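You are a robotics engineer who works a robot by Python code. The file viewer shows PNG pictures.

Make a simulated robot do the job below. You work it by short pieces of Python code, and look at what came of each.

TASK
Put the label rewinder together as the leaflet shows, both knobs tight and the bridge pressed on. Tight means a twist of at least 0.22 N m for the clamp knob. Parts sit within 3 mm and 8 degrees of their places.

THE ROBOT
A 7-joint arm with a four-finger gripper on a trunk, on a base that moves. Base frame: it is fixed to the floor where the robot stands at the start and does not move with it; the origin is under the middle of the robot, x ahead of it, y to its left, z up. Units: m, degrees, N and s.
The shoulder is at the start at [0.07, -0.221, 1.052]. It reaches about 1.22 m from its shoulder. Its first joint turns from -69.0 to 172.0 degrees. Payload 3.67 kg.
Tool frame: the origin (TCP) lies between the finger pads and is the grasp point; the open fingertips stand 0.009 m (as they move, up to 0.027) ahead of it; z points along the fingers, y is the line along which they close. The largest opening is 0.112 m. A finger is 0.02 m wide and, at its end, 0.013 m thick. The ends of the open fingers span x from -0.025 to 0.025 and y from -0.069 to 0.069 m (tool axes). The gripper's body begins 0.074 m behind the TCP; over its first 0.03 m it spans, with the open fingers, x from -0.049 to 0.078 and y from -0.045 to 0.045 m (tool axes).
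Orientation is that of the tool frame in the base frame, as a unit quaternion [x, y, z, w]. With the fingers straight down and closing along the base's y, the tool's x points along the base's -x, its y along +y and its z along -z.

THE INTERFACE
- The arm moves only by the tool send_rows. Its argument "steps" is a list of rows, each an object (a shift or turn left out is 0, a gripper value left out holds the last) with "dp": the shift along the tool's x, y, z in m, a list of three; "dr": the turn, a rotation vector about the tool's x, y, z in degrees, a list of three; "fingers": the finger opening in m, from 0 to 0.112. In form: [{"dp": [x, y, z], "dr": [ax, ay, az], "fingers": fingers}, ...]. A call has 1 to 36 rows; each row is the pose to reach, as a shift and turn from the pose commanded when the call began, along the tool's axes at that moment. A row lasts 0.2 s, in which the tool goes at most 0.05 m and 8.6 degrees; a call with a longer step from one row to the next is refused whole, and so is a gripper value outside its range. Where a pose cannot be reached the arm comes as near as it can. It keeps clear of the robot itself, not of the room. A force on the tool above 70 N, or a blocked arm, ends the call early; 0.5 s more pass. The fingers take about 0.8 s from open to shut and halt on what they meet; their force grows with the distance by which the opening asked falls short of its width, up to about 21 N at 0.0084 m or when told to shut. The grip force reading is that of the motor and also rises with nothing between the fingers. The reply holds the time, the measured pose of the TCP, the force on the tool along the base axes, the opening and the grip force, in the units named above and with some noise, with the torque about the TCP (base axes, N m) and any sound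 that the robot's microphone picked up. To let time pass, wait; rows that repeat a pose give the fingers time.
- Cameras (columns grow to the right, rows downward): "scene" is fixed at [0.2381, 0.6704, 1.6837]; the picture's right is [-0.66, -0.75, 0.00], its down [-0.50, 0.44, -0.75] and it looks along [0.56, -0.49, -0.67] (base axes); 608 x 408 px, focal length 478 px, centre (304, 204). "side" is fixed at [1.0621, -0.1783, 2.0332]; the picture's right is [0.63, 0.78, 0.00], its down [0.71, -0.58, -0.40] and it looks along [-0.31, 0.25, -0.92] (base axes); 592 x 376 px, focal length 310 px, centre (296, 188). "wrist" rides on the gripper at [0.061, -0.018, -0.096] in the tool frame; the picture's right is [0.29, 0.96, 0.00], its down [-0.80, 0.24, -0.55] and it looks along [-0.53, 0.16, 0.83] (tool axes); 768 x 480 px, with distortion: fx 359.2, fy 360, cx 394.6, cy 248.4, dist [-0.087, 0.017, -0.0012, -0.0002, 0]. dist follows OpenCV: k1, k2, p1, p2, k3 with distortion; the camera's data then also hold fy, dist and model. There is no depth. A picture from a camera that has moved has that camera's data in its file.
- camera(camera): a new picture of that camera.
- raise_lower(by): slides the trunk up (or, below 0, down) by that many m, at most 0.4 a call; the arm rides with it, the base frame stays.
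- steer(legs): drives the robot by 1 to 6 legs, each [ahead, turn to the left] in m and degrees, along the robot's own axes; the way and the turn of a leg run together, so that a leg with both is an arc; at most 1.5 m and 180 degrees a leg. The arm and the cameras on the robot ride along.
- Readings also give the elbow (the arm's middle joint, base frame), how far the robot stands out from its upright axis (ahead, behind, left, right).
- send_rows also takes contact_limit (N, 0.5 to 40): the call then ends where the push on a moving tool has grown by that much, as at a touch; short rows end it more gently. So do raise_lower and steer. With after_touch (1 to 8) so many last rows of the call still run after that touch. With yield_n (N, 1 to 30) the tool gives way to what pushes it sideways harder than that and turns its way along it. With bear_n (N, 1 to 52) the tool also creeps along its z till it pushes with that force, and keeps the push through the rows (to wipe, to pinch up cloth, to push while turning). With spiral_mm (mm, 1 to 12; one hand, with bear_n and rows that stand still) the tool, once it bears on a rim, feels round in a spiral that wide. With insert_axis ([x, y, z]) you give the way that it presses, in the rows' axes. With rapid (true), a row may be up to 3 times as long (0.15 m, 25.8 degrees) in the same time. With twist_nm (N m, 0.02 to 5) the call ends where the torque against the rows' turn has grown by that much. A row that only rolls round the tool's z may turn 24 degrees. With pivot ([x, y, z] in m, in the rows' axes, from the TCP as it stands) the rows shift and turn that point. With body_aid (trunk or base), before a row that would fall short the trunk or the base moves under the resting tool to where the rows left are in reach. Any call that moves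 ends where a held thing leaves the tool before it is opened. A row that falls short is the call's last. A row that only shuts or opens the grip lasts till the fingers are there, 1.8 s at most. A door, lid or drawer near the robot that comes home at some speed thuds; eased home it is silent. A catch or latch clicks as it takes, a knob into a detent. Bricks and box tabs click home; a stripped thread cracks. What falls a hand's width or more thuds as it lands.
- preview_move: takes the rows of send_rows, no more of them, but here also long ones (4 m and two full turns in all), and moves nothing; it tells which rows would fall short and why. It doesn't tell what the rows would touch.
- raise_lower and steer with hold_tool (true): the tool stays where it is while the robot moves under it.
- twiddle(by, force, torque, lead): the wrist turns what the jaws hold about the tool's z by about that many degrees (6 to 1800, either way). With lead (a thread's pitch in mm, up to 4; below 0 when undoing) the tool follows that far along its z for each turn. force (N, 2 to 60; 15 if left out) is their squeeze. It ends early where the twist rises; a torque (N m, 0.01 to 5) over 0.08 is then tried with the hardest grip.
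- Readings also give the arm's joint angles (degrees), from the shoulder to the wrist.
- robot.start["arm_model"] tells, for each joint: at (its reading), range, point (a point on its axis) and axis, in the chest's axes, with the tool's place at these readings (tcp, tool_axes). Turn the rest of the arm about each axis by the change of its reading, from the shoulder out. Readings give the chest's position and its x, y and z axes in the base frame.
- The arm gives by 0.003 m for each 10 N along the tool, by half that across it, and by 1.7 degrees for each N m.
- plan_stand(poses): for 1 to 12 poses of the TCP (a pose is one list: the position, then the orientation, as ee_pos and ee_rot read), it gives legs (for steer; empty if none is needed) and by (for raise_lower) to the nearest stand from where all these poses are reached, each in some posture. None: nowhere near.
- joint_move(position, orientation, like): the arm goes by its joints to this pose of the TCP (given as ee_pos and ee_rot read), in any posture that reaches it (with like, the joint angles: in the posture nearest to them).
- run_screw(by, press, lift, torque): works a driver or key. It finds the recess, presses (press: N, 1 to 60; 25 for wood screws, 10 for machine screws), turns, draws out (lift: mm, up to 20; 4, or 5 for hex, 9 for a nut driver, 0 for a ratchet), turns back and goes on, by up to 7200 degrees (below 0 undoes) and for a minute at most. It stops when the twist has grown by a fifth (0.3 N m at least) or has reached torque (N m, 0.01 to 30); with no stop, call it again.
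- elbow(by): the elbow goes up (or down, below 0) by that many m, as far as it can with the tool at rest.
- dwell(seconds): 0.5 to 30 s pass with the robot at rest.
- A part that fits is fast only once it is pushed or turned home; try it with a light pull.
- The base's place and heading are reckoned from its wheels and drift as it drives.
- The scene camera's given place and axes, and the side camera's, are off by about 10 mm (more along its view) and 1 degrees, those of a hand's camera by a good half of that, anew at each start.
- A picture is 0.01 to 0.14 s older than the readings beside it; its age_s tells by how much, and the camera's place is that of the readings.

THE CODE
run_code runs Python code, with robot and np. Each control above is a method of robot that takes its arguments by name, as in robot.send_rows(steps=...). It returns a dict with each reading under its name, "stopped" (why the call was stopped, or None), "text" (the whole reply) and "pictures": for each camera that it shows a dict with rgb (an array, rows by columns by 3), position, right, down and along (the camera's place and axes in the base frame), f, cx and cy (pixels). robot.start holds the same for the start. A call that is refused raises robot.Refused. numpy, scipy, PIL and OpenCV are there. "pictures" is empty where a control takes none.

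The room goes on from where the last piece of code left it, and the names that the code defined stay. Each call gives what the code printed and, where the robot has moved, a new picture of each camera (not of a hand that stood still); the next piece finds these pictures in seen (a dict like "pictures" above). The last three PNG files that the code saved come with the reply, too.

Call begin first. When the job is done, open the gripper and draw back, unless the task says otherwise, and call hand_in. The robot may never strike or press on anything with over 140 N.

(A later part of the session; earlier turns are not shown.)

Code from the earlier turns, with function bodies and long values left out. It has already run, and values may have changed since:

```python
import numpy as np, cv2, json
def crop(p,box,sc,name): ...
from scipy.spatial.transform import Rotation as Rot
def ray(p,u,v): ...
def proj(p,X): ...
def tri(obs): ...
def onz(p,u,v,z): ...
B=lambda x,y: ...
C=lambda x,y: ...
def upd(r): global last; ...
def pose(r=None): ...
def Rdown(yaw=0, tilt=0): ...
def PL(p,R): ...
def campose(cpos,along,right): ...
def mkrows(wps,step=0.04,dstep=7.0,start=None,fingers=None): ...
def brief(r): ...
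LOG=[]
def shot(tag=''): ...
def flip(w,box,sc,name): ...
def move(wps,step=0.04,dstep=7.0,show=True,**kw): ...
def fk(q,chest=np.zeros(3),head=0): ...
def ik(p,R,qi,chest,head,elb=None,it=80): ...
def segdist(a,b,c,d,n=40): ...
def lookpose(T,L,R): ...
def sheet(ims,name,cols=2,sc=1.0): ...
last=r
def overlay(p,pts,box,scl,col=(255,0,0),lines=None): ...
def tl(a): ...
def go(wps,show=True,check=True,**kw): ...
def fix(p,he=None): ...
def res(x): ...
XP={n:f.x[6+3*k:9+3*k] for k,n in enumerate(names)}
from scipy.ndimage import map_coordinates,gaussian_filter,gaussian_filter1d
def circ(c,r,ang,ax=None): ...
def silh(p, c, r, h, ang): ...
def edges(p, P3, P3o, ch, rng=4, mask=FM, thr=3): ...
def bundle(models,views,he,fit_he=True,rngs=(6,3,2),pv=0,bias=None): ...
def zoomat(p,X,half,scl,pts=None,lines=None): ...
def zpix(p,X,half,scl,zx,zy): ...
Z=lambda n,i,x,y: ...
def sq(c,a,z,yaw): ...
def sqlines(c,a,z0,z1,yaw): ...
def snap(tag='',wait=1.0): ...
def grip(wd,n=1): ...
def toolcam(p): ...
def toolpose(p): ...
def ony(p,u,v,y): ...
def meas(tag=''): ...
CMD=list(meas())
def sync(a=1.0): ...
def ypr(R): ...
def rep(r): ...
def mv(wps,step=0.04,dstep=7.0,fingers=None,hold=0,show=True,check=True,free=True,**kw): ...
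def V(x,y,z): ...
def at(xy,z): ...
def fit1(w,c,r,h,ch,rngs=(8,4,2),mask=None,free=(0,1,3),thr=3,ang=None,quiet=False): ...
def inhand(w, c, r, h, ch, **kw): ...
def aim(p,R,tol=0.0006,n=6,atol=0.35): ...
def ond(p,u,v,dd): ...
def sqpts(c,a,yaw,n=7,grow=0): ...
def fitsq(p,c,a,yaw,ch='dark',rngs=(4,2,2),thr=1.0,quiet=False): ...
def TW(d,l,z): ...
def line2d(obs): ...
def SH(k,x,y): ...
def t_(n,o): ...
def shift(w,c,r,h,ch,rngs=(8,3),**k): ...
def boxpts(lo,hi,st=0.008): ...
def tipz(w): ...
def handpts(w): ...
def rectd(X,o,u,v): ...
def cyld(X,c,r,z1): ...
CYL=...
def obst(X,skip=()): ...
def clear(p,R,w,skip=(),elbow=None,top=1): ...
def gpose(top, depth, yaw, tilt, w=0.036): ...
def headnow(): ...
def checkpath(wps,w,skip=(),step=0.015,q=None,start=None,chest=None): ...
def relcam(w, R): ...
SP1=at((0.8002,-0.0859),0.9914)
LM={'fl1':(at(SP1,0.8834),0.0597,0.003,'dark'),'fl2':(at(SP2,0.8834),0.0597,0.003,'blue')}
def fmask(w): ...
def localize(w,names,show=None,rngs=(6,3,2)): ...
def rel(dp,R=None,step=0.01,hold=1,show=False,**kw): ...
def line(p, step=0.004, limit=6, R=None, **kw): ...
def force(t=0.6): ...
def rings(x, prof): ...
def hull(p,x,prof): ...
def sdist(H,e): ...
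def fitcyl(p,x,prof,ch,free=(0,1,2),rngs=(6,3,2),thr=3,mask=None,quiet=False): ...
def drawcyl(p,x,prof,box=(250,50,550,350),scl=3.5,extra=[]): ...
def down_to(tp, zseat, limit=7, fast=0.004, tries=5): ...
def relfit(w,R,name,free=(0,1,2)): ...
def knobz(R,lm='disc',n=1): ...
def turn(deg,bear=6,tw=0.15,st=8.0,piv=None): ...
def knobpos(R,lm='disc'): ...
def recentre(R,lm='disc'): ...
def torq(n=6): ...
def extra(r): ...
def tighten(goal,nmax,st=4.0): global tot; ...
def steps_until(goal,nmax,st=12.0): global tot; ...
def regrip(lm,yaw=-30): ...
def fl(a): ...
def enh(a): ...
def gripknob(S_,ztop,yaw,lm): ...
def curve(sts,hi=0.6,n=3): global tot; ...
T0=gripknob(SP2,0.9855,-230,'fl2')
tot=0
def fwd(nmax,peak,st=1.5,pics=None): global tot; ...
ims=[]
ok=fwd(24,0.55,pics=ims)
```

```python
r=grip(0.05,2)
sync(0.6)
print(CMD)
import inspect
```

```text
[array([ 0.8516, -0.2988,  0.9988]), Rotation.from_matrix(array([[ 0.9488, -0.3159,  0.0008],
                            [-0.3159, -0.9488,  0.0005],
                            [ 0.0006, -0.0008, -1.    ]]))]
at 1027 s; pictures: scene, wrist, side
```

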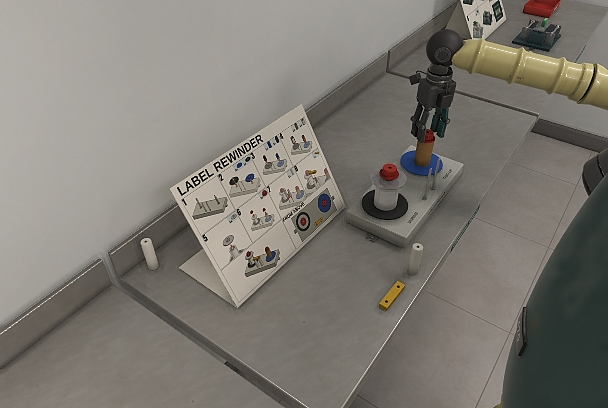

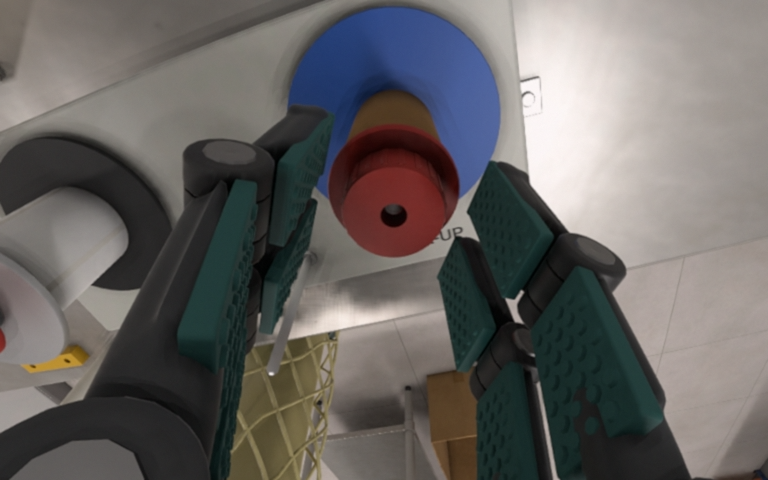

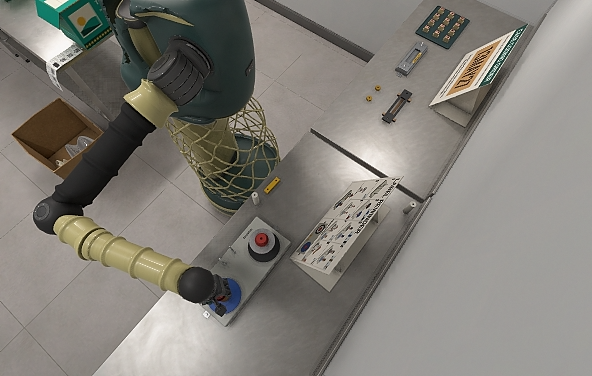

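```python
print(CYL);print(LM);print(XP)
r=line(at(CMD[0],1.075),0.01,6)
```

```text
{'sp1': (array([ 0.8001, -0.0861,  0.9914]), 0.006, 0.992), 'sp2': (array([ 0.8528, -0.2987,  0.9776]), 0.008, 0.978), 'pin1': (array([ 0.7497, -0.184 ,  0.9736]), 0.003, 0.976), 'pin2': (array([ 0.7623, -0.2347,  0.9739]), 0.003, 0.976), 'roller1': (array([0.6262, 0.0032, 0.9194]), 0.011, 0.92), 'fl1': (array([ 0.8001, -0.0861,  0.9914]), 0.06, 0.884), 'fl2': (array([ 0.8528, -0.2987,  0.9776]), 0.06, 0.884), 'hub1': (array([ 0.8002, -0.0859,  0.9914]), 0.019, 0.961), 'hub2': (array([ 0.8528, -0.299 ,  0.9776]), 0.019, 0.961), 'roll1': (array([ 0.8002, -0.0859,  0.9914]), 0.029, 0.965), 'core2': (array([ 0.8528, -0.299 ,  0.9776]), 0.022, 0.965), 'disc': (array([ 0.8002, -0.0859,  0.9914]), 0.045, 0.968), 'knob1': (array([ 0.8002, -0.0859,  0.9914]), 0.024, 1.0), 'knob2': (array([ 0.8528, -0.299 ,  0.9776]), 0.024, 0.986)}
{'fl1': (array([ 0.8002, -0.0859,  0.8834]), 0.0597, 0.003, 'dark'), 'fl2': (array([ 0.8528, -0.299 ,  0.8834]), 0.0597, 0.003, 'blue'), 'roller1_hole': (array([0.6262, 0.0032, 0.9194]), np.float64(0.002902971837257308), 0, 'dark'), 'brA': (array([0.602 , 0.1232, 0.8483]), np.float64(0.0032052375630785366), 0, 'dark'), 'brB': (array([0.6123, 0.0722, 0.8482]), np.float64(0.0031249217350777904), 0, 'dark'), 'disc': (array([ 0.8002, -0.0859,  0.9672]), 0.0446, 0.0, 'light')}
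{'roll': array([ 0.9466, -0.1068,  0.9148]), 'bluefl': array([ 1.1234, -0.1652,  0.8532]), 'bhub': array([ 1.0145, -0.0566,  0.8995]), 'sp1': array([ 0.8   , -0.0859,  0.9891]), 'sp2': array([ 0.8517, -0.2986,  0.9758]), 'pin1': array([ 0.7497, -0.184 ,  0.9736]), 'pin2': array([ 0.7623, -0.2347,  0.9739]), 'blackfl': array([0.732 , 0.1122, 0.8522]), 'knobB': array([0.745 , 0.2416, 0.857 ]), 'knobA': array([0.5714, 0.3156, 0.8564]), 'grey': array([0.6802, 0.3457, 0.8494]), 'core': array([0.5899, 0.2265, 0.9149]), 'roller1': array([0.6267, 0.0036, 0.9201]), 'brA': array([0.6017, 0.1229, 0.8481]), 'brB': array([0.6124, 0.0722, 0.8482]), 'lfTR': array([ 1.0361, -0.0045,  1.1013]), 'lfTL': array([0.9539, 0.4061, 1.1011]), 'lfbR': array([1.0759, 0.0027, 0.8387]), 'lfbL': array([0.9926, 0.4138, 0.8408]), 'lfBR': array([ 0.8901, -0.0354,  0.8423]), 'uhub': array([1.0943, 0.2116, 0.897 ]), 'roller2': array([1.0383, 0.4587, 0.9164]), 'gusR': array([1.0456, 0.0872, 0.8285]), 'gusL': array([0.9996, 0.3321, 0.8338])}
t 1030.0 P [ 852.  -301.1 1076.4] yaw/lean [161.6    0.21  -0.03] F [-0.2, 0.0, -0.4] T [0.0, 0.0, 0.01] w 0.0499 ff 0.0 q [124 113  70 113  82 105  50] elb [ 0.43 -0.5   1.18] cz 1.2893 []
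at 1030 s; pictures: scene, wrist, side
```

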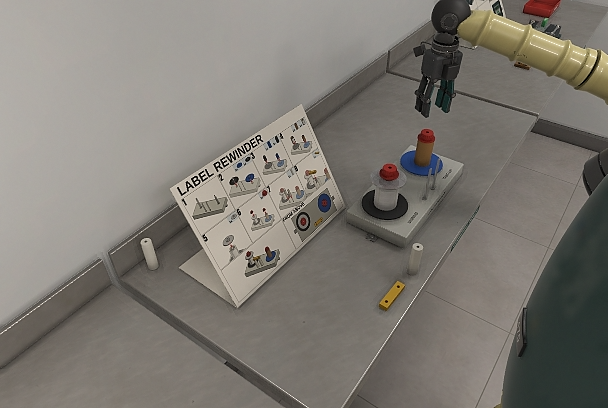

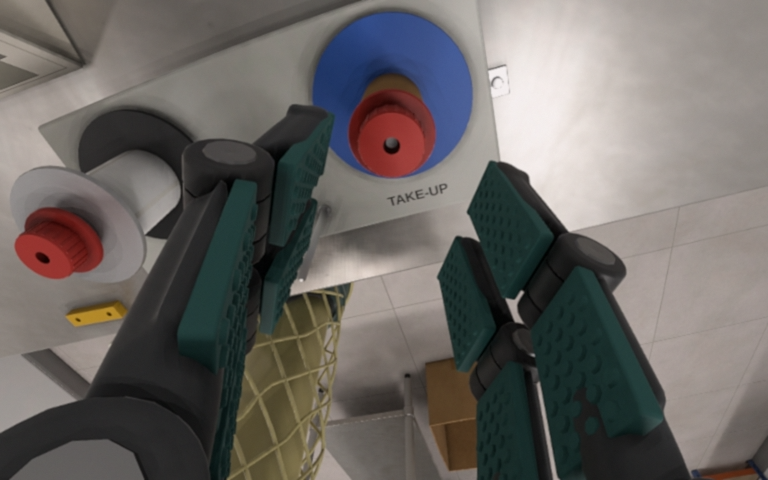

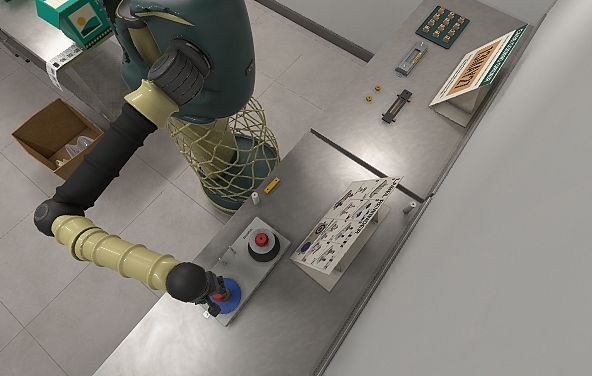

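```python
sync(0.6)
wps=[(at(SP1,1.075),Rdown(-80))]
checkpath(wps,0.05)
checkpath([(at(SP1,1.012),Rdown(-80)),(at(SP1,1.012),Rdown(-190))],0.047,skip=('knob1','sp1'),start=wps[0])
```

```text
seg [ 0.76  -0.264  1.075] min 49 ('knob1', 'finger') end [(49, 'knob1', 'finger'), (60, 'sp1', 'finger'), (81, 'disc', 'finger')] q [121. 100.  63. 130.  89.  96. -39.] elb [ 0.54 -0.49  1.25] 0.0
seg [ 0.76  -0.264  1.012] min 17 ('disc', 'finger') end [(17, 'disc', 'finger'), (20, 'roll1', 'finger'), (25, 'hub1', 'finger')] q [118. 100.  57. 129.  83.  89. -39.] elb [ 0.53 -0.49  1.25] 0.0
seg [ 0.76  -0.264  1.012] min 17 ('disc', 'finger') end [(17, 'disc', 'finger'), (20, 'roll1', 'finger'), (25, 'hub1', 'finger')] q [120. 100.  56. 129.  83.  89.  71.] elb [ 0.53 -0.49  1.24] 0.0
at 1030 s; pictures: none, as the robot has not moved
```

```python
mv(wps,step=0.025,dstep=7,hold=1)
T0=gripknob(SP1,0.9983,-80,'disc');tot=0
print(T0)
```

```text
t 1034.6 P [ 801.1  -84.8 1074.5] yaw/lean [-80.3   -0.26   0.37] F [0.1, 0.5, -0.9] T [0.0, 0.01, 0.01] w 0.0499 ff 0.1 q [122 100  63 128  89  97 -41] elb [ 0.53 -0.47  1.24] cz 1.2885 []
fit [ -1.28   2.44 -80.51  44.6 ] n 33 inl 30
t 1039.5 P [ 799.   -83.  1013.6] yaw/lean [-79.93  -0.27  -0.31] F [-0.8, 1.1, -1.1] T [0.02, 0.03, -0.01] w 0.0473 ff 0.0 q [119 100  57 128  84  90 -41] elb [ 0.52 -0.48  1.24] cz 1.2885 []
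fit [  0.74  -2.02 -48.91  44.6 ] n 20 inl 20
hole rel [  0.2  -1.8 -14.3] ref rel [  0.7  -2.  -48.9] TCP z 1.0161 knob top 1.0018 by axis 1.001
fit [  0.17   0.04 -48.45  44.6 ] n 21 inl 21
hole rel [ -0.4   0.2 -13.9] ref rel [  0.2   0.  -48.5] TCP z 1.0157 knob top 1.0018 by axis 1.001
[-79.95   0.08   0.15]
t 1047.2 P [ 801.   -86.  1014.7] yaw/lean [-80.39   0.08   0.23] F [0.7, 0.6, 0.0] T [0.0, 0.04, -0.04] w 0.0317 ff 20.8 q [119 101  57 128  84  90 -41] elb [ 0.52 -0.48  1.24] cz 1.2885 ['mean force: [-0.06, -0.09, 0.12]']
[-0.0012 -0.0112  0.0062]
at 1047 s; pictures: scene, wrist, side
```

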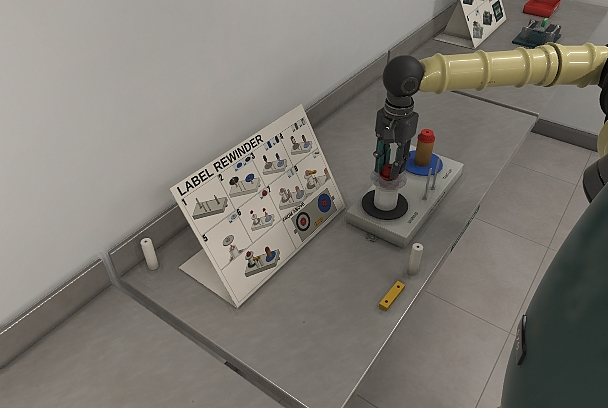

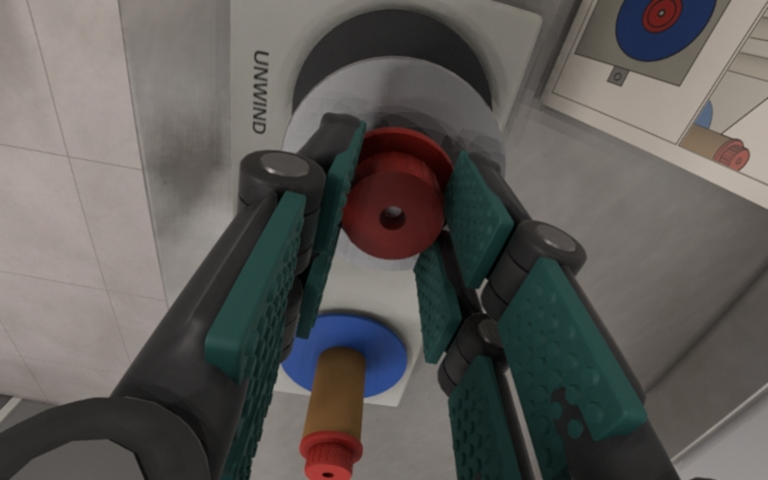

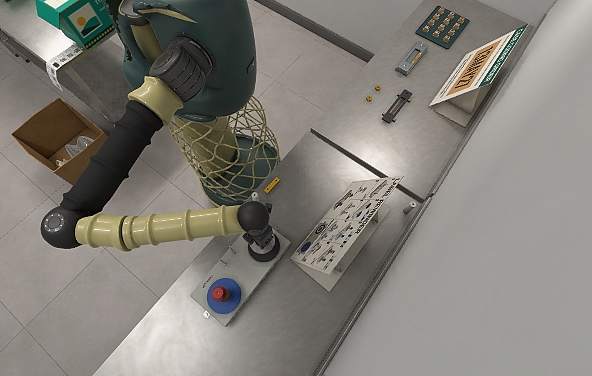

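```python
pics=[shot()['rgb'][110:280,310:480]]
print(fwd(15,0.68,3,pics))
from PIL import Image
def strip(pics,name,cols=8,sc=1):
    rows=[]
    for i in range(0,len(pics),cols):
        pp=[enh(p) for p in pics[i:i+cols]]
        while len(pp)<cols: pp.append(np.zeros_like(pp[0]))
        rows.append(np.hstack(pp))
    im=Image.fromarray(np.vstack(rows));im=im.resize((int(im.width*sc),int(im.height*sc)),Image.LANCZOS);im.save(name)
strip(pics,'k1.png',cols=6,sc=1.4)
```

```text
3 0.71 0.7 [0.82, -0.59, 0.07] 0.0312 []
True
at 1048 s; pictures: scene, wrist, side, k1.png
```

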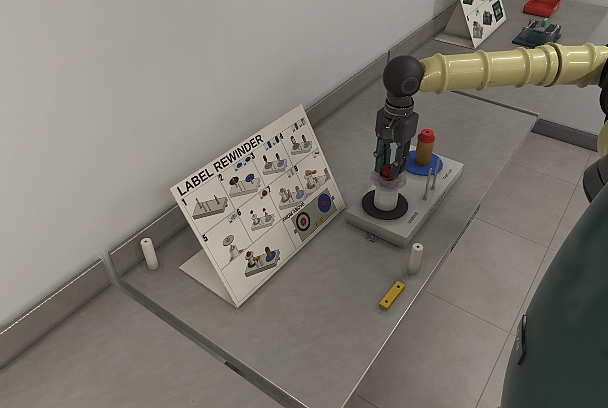

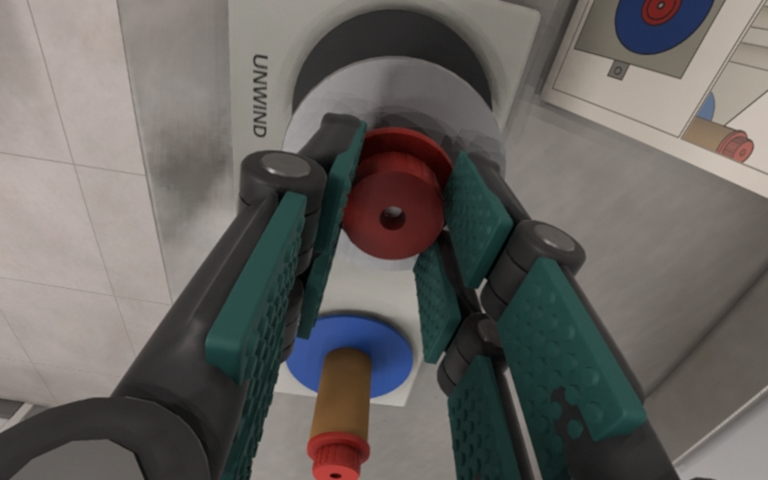

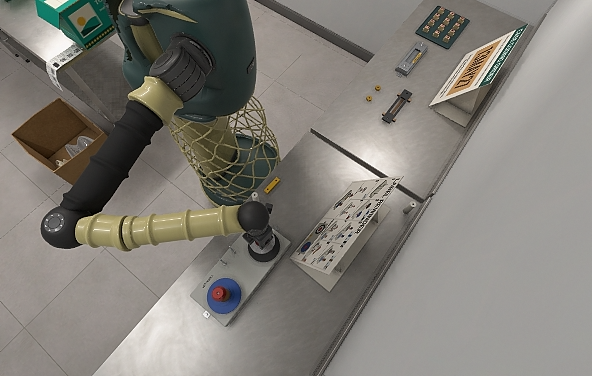

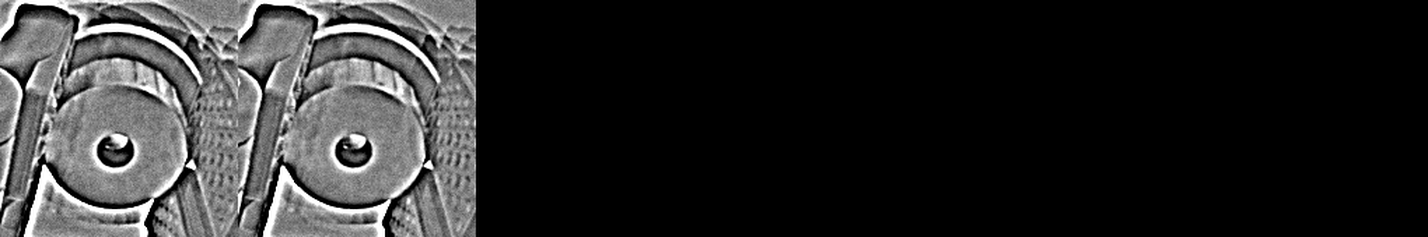

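```python
print(fwd(6,0.86,0.75,pics))
strip(pics,'k1.png',cols=4,sc=2)
```

```text
3.75 0.84 0.61 [1.32, -0.07, -0.1] 0.0312 []
4.5 0.72 0.64 [0.74, -0.97, -0.45] 0.0312 []
5.25 0.75 0.5 [-0.91, -3.14, 0.15] 0.0312 []
6.0 0.67 0.49 [-1.83, -2.87, -0.04] 0.0312 []
6.75 0.69 0.52 [-1.54, -3.04, 0.29] 0.0312 []
7.5 0.71 0.49 [-1.2, -2.98, -0.21] 0.0312 []
False
at 1054 s; pictures: scene, wrist, side, k1.png
```

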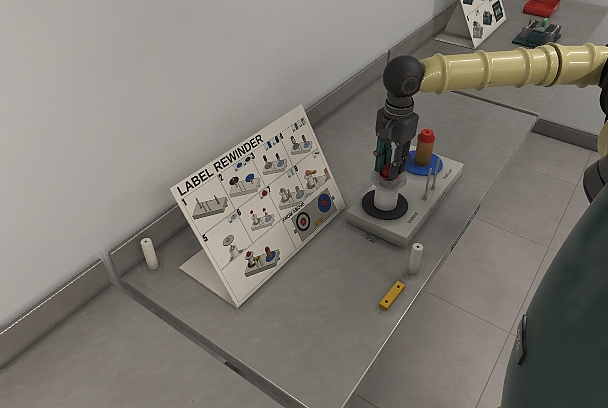

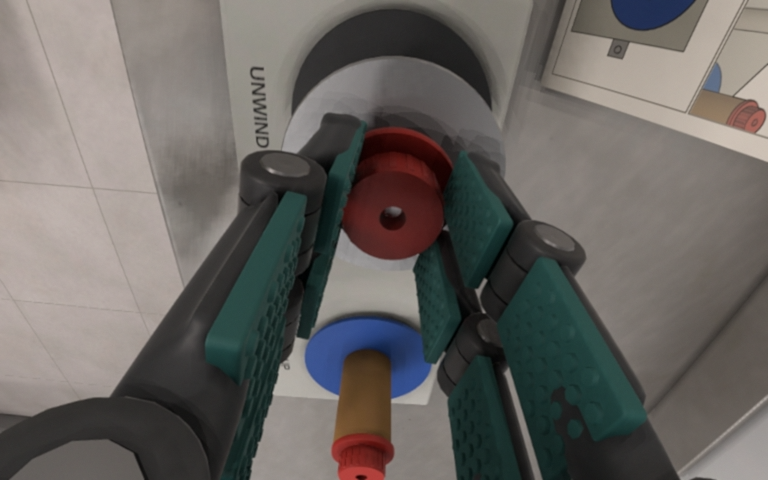

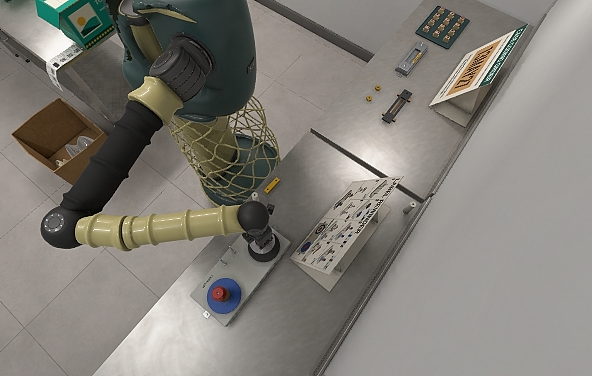

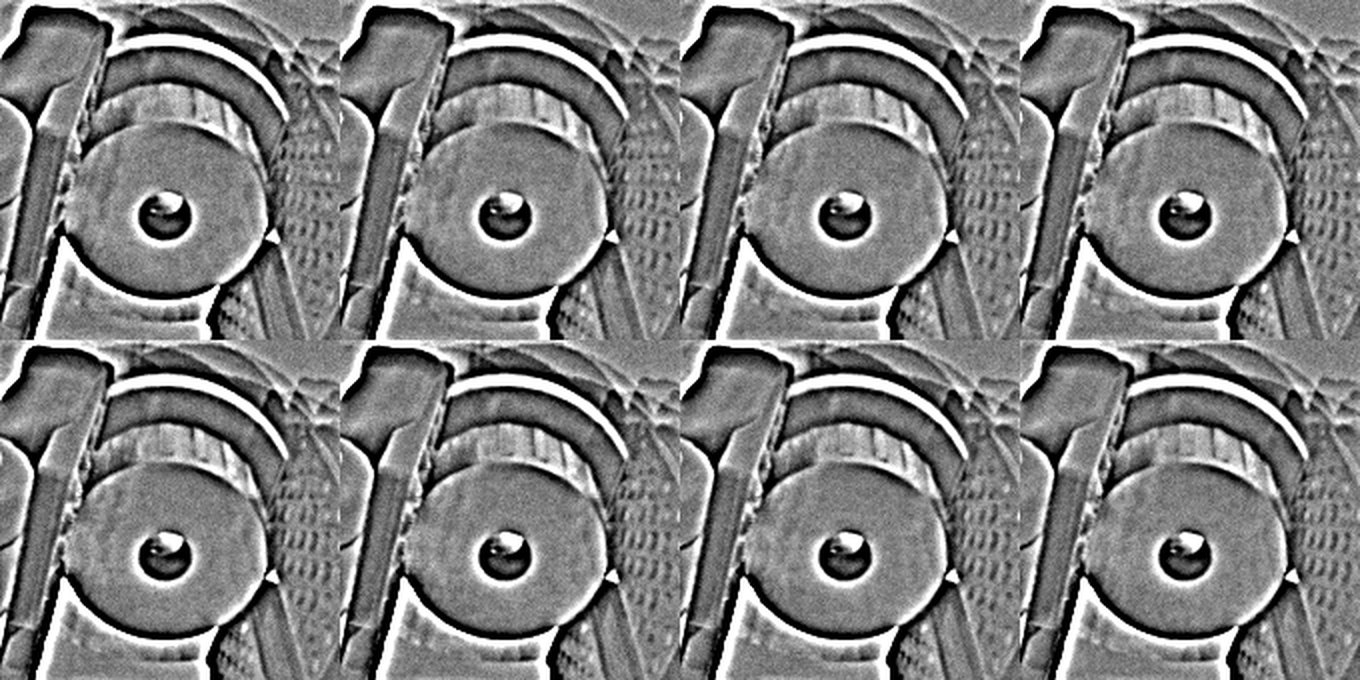

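```python
pics=[]
print(fwd(16,0.92,1.5,pics))
strip(pics[1::2],'k1.png',cols=4,sc=2)
```

```text
9.0 0.74 0.6 [-1.79, 0.81, 1.02] 0.0312 []
10.5 0.93 0.65 [-3.8, -0.52, 1.46] 0.0312 []
True
at 1056 s; pictures: scene, wrist, side, k1.png
```

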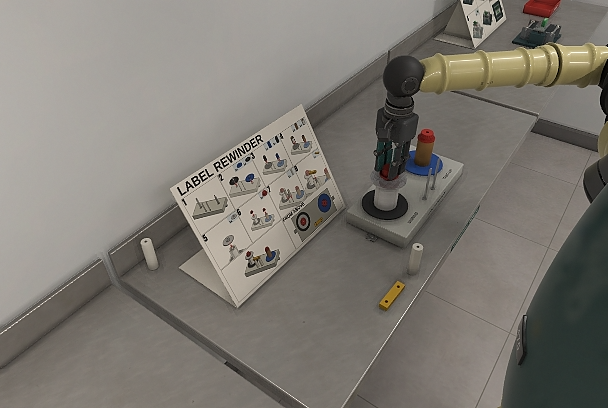

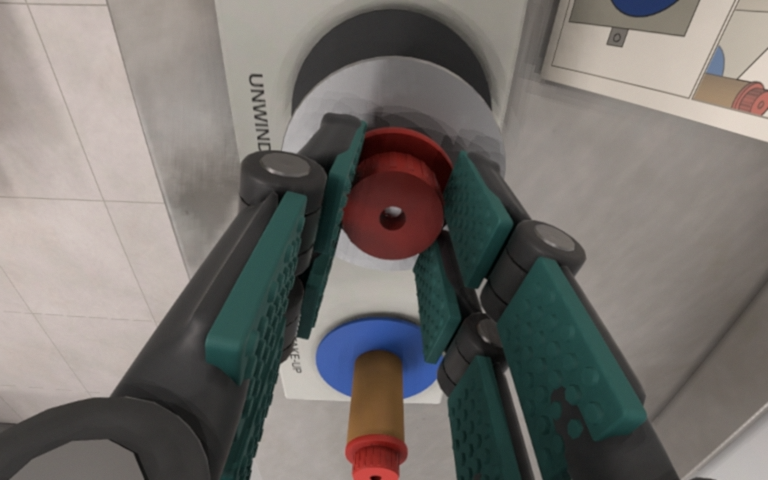

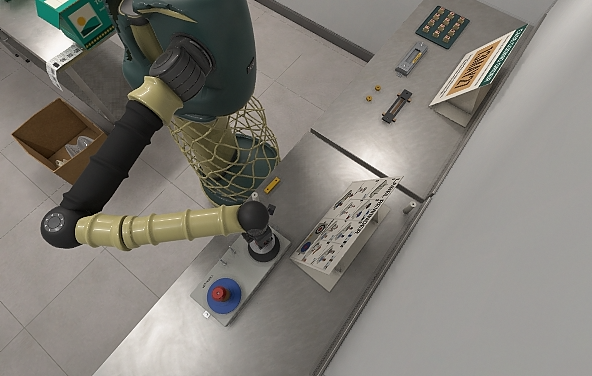

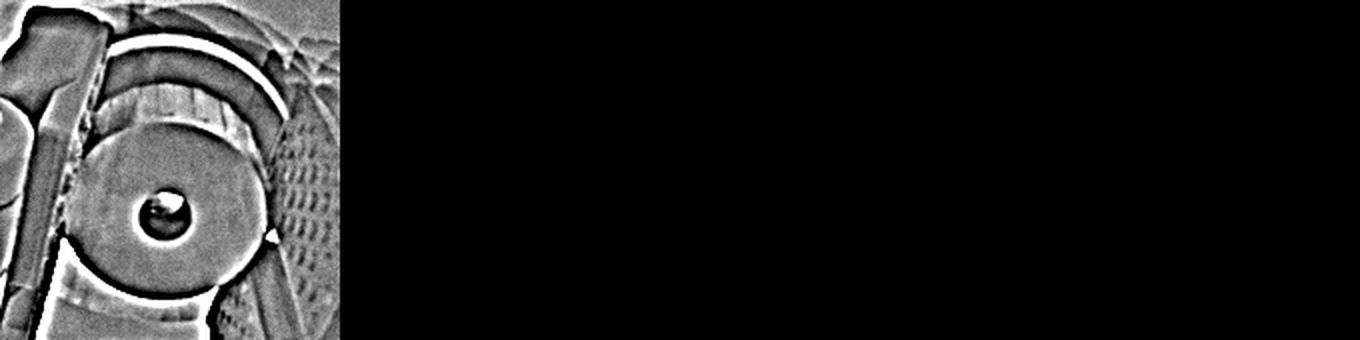

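```python
ws=LOG[-11:]
print([w.get('tag') for w in ws],len(LOG))
def ribprof(w,c=V(0,0,-0.0135),rr=0.0158,zs=np.arange(-0.0165,-0.0235,-0.0005)):
    R=Rdown(0);rc=fix(relcam(w,R))
    h=fit1(relcam(w,R),c,0.0042,0,'dark',free=(0,1),quiet=True,rngs=(10,5,2))
    a=np.radians(np.arange(-180,180,0.5));g=gaussian_filter(w['rgb'][...,0].astype(float),0.5);out=[]
    for z in zs:
        X=np.stack([h[0]+rr*np.cos(a),h[1]+rr*np.sin(a),np.full_like(a,z)],1);u=proj(rc,X)
        out.append(map_coordinates(g,[u[:,1],u[:,0]],order=3))
    return np.array(out),h
ims=[];P=[]
for w in ws:
    o,h=ribprof(w);o=np.roll(o,360,1)[:,180:540];o=o-gaussian_filter1d(o,10,axis=1);P.append(o.mean(0));ims.append(np.repeat(np.clip(128+o*16,0,255),3,0));ims.append(np.zeros((3,360)))
Image.fromarray(np.vstack(ims).astype(np.uint8)).resize((1440,len(ws)*45*2)).save('ribs.png')
```

```text
['', '', '', '', '', '', '', '', '', '', ''] 492
at 1056 s; pictures: ribs.png
```

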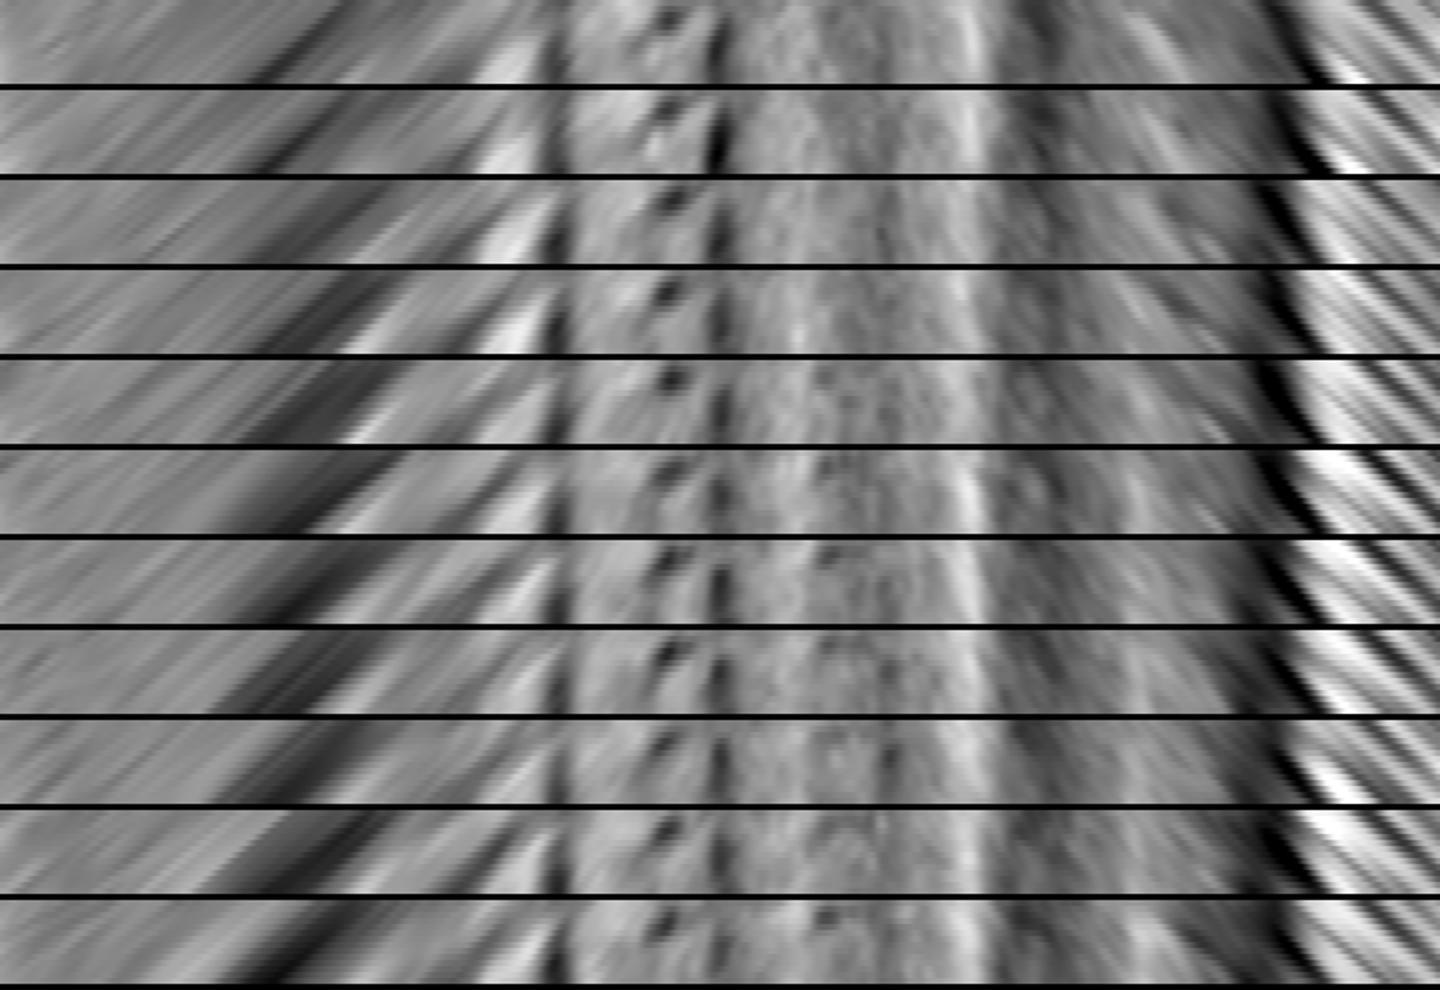

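```python
def ribs(w):
    o,h=ribprof(w);o=np.roll(o,360,1)[:,180:540];return o-gaussian_filter1d(o,10,axis=1)
RB=[ribs(LOG[-1])]
def slow(deg=6,n=20,peak=0.85,nmax=5):
    global tot
    for i in range(nmax):
        r=upd(robot.send_rows(steps=[{'dr':[0,0,deg*(k+1)/n]} for k in range(n)]));tot+=deg;CMD[1]=CMD[1]*Rot.from_euler('z',deg,degrees=True)
        t1=r['wrist_torque'][2]-T0[2];ex=extra(r);st=r['stopped']
        r=upd(robot.dwell(seconds=0.5));t2=r['wrist_torque'][2]-T0[2]
        o=ribs(shot());RB.append(o);pr=o[3:12].mean(0);k=160+np.argmin(gaussian_filter1d(pr,1)[160:200])
        print(tot,round(t1,2),round(t2,2),r['mean force'],r['gripper_width'],'rib',k*0.5,st,ex+extra(r))
        if t1>peak or st or ex:return True
    return False
def showribs(n=12):
    ims=[]
    for o in RB[-n:]:ims+= [np.repeat(np.clip(128+o*16,0,255),2,0),np.zeros((2,360))]
    a=np.vstack(ims).astype(np.uint8)[:,80:300];Image.fromarray(a).resize((a.shape[1]*4,a.shape[0]*2)).save('ribs.png')
print(slow());showribs()
```

```text
16.5 0.91 0.61 [-0.72, -2.73, 0.11] 0.0317 rib 90.0 None []
True
at 1060 s; pictures: scene, wrist, side, ribs.png
```

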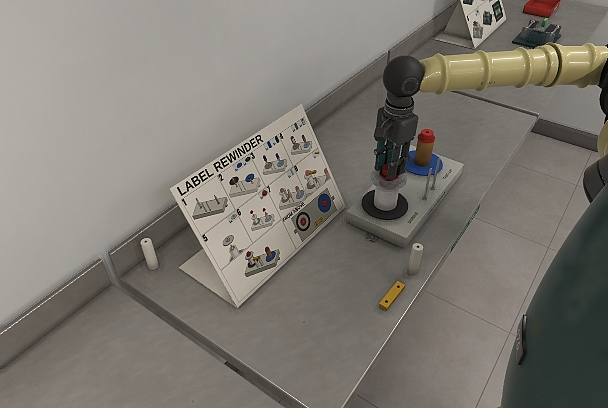

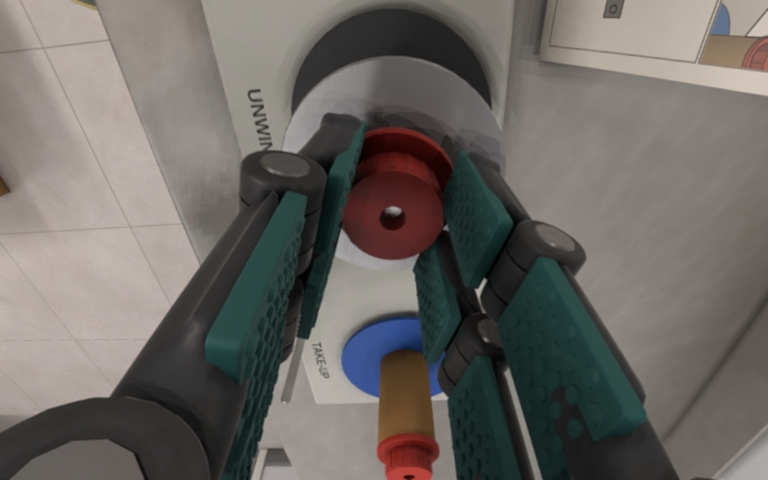

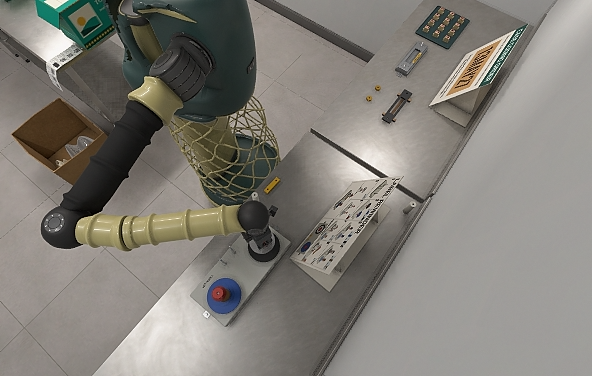

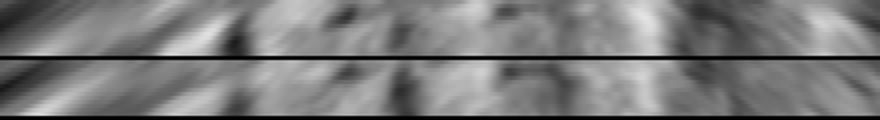

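```python
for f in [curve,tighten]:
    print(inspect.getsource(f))
for i in range(5):
    r=upd(robot.dwell(seconds=1.0));print(r['wrist_torque'],r['mean force'],r['gripper_width'],extra(r))
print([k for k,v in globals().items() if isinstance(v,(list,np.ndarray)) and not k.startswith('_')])
```

```text
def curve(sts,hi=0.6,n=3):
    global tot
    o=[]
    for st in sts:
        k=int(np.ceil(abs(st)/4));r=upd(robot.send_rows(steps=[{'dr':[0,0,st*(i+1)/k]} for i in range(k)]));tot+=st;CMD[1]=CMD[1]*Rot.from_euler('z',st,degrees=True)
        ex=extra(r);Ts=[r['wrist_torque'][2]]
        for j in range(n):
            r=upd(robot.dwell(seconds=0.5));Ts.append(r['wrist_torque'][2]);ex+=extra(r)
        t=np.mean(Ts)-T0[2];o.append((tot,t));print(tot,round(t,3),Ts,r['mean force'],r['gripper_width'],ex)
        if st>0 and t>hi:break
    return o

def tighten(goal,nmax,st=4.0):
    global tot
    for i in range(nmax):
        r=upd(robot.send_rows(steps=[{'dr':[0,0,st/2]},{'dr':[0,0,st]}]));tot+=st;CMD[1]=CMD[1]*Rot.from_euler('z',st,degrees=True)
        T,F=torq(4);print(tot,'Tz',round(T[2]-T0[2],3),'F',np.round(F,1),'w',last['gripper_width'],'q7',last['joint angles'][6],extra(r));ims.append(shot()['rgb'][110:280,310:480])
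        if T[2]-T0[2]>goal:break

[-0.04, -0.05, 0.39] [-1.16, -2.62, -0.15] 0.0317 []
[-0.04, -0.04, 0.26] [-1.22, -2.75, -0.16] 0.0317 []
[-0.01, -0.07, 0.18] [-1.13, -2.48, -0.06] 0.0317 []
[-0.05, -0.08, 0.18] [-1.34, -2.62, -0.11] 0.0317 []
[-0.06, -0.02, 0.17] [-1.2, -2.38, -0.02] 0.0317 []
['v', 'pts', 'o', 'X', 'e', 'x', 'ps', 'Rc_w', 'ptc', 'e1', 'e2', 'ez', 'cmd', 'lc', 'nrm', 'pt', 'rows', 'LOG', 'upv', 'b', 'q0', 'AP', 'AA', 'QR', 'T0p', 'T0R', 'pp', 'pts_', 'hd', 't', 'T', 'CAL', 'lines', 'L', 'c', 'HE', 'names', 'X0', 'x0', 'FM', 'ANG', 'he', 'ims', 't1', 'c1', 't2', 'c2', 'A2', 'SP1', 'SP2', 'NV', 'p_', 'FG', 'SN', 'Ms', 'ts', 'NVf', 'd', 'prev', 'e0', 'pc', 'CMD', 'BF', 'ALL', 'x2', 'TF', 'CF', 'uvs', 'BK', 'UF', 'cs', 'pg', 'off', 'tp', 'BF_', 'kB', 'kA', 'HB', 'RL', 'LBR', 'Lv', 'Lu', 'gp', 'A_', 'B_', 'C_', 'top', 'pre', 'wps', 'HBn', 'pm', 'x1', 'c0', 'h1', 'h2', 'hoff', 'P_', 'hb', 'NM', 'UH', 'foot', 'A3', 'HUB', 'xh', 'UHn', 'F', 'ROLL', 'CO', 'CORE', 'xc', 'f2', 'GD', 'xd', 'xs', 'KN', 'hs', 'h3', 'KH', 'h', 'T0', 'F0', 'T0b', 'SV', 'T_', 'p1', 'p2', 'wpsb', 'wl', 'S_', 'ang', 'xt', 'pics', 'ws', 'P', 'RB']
at 1065 s; pictures: scene, wrist, side
```

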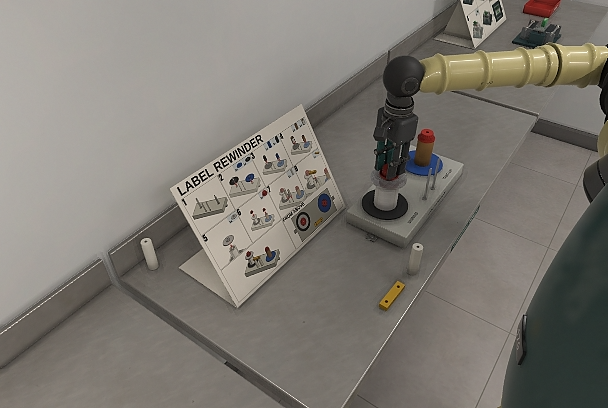

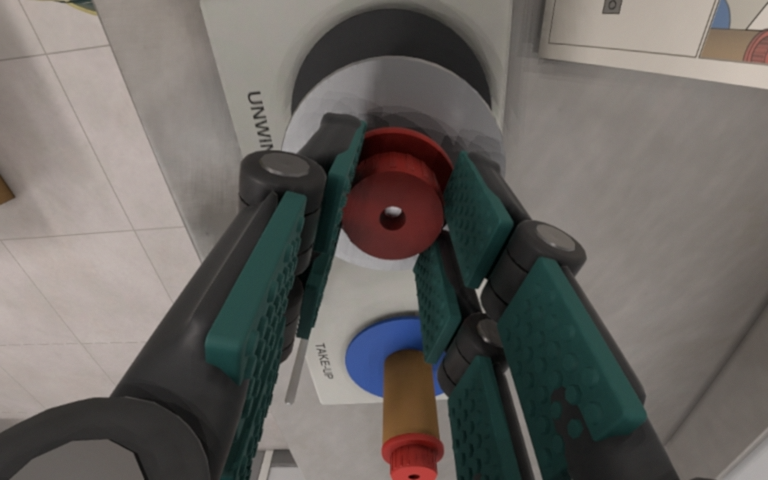

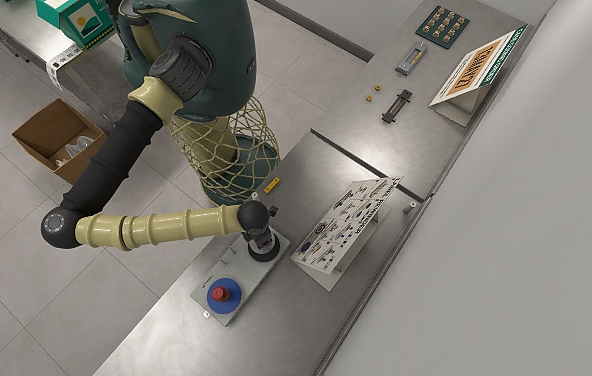

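```python
shot()
def yawof(w):return ypr(toolpose(w)[1])[0] if w.get('ee_rot') is not None else None
idx=list(range(len(LOG)-62,len(LOG)))
from PIL import ImageDraw
ims=[];lab=[]
for i in idx:
    w=LOG[i]
    try:
        o=ribs(w)[2:12]
    except Exception as e:
        o=np.zeros((10,360))
    ims+= [np.clip(128+o*16,0,255),np.zeros((1,360))]
    ax=np.array(w['right']);lab.append('%d %.1f y%.3f'%(i,np.degrees(np.arctan2(ax[1],ax[0])),w['position'][1]))
a=np.vstack(ims).astype(np.uint8)[:,80:300];im=Image.fromarray(a).resize((a.shape[1]*4,a.shape[0]*2)).convert('RGB');d=ImageDraw.Draw(im)
for j,l in enumerate(lab):d.text((2,j*22+4),l,fill=(255,255,0))
im.save('ribs.png')
```

```text
at 1065 s; pictures: ribs.png
```

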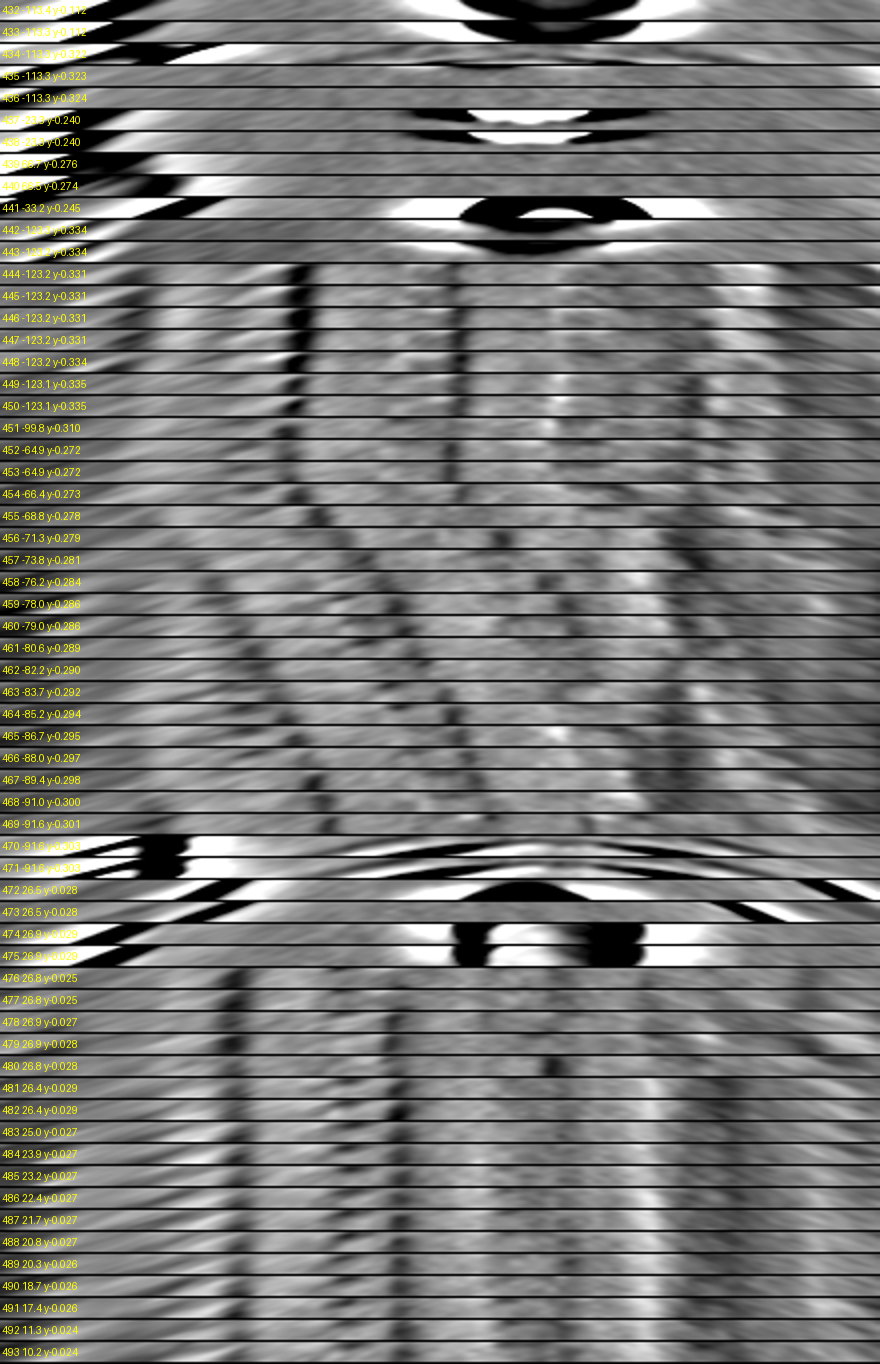

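```python
print(slow(deg=6,n=28,peak=0.92,nmax=6));showribs()
```

```text
22.5 0.76 0.64 [-1.06, -2.2, 0.01] 0.0317 rib 90.0 None []
28.5 0.67 0.51 [-1.46, -3.49, 1.76] 0.0317 rib 90.0 None []
34.5 1.41 1.34 [1.55, -1.06, -0.73] 0.0317 rib 92.0 None []
True
at 1084 s; pictures: scene, wrist, side, ribs.png
```

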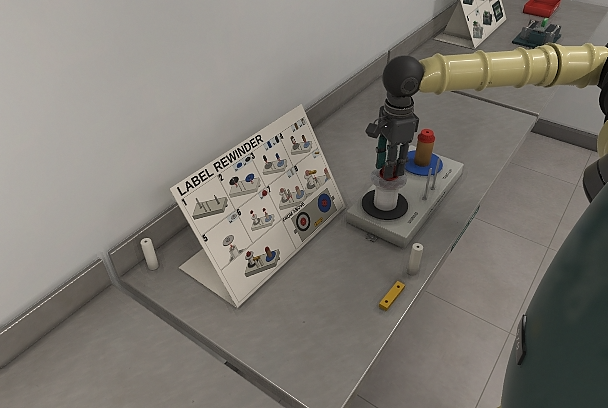

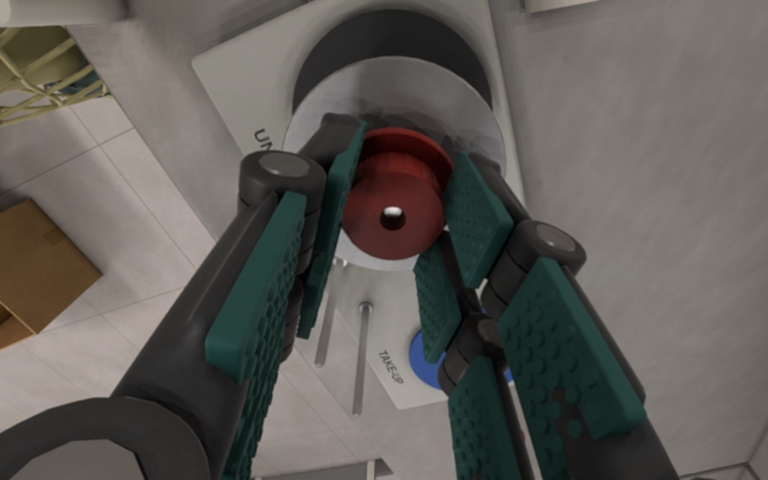

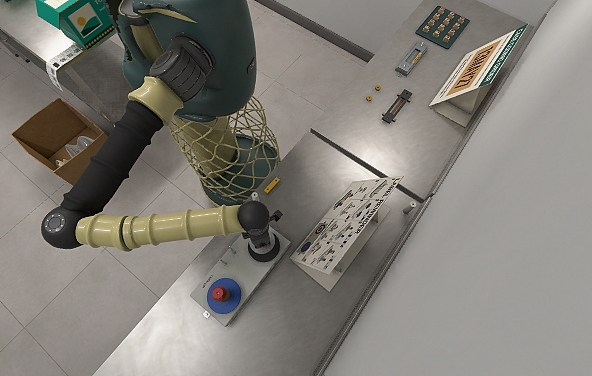

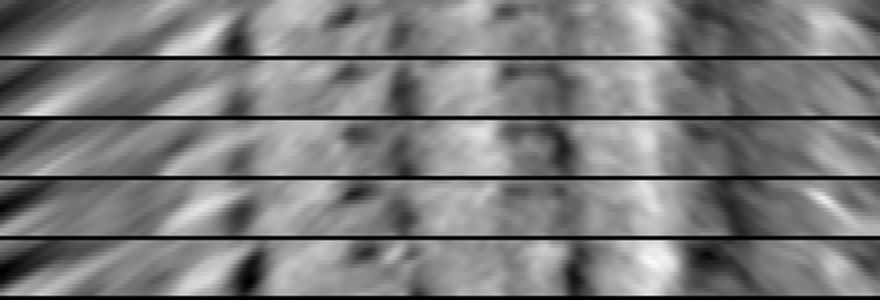

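```python
r=upd(robot.send_rows(steps=[{'dr':[0,0,-1.2]},{'dr':[0,0,-2.5]}]));CMD[1]=CMD[1]*Rot.from_euler('z',-2.5,degrees=True);rep(r)
r=grip(0.05,2);rep(r)
sync(0.6)
r=line(at(CMD[0],1.075),0.01,6)
```

```text
t 1084.7 P [ 800.8  -86.9 1014.6] yaw/lean [-111.7     0.08   -0.12] F [1.9, -0.9, 0.8] T [-0.01, 0.01, 0.23] w 0.0317 ff 20.7 q [120 101  57 128  83  90  -9] elb [ 0.52 -0.48  1.24] cz 1.2886 []
t 1085.4 P [ 800.1  -86.  1012.6] yaw/lean [-112.35    0.     -0.01] F [-0.3, 0.6, -0.7] T [0.0, 0.02, 0.04] w 0.0495 ff 0.0 q [120 101  57 128  83  90  -9] elb [ 0.52 -0.48  1.24] cz 1.2885 ['mean force: [0.19, -0.54, 0.54]']
t 1088.2 P [ 800.8  -86.1 1074.7] yaw/lean [-112.3     0.09    0.06] F [-0.1, 0.8, 0.1] T [0.01, 0.01, 0.0] w 0.0495 ff 0.1 q [123 101  62 129  88  97  -9] elb [ 0.52 -0.48  1.24] cz 1.2885 []
at 1088 s; pictures: scene, wrist, side
```

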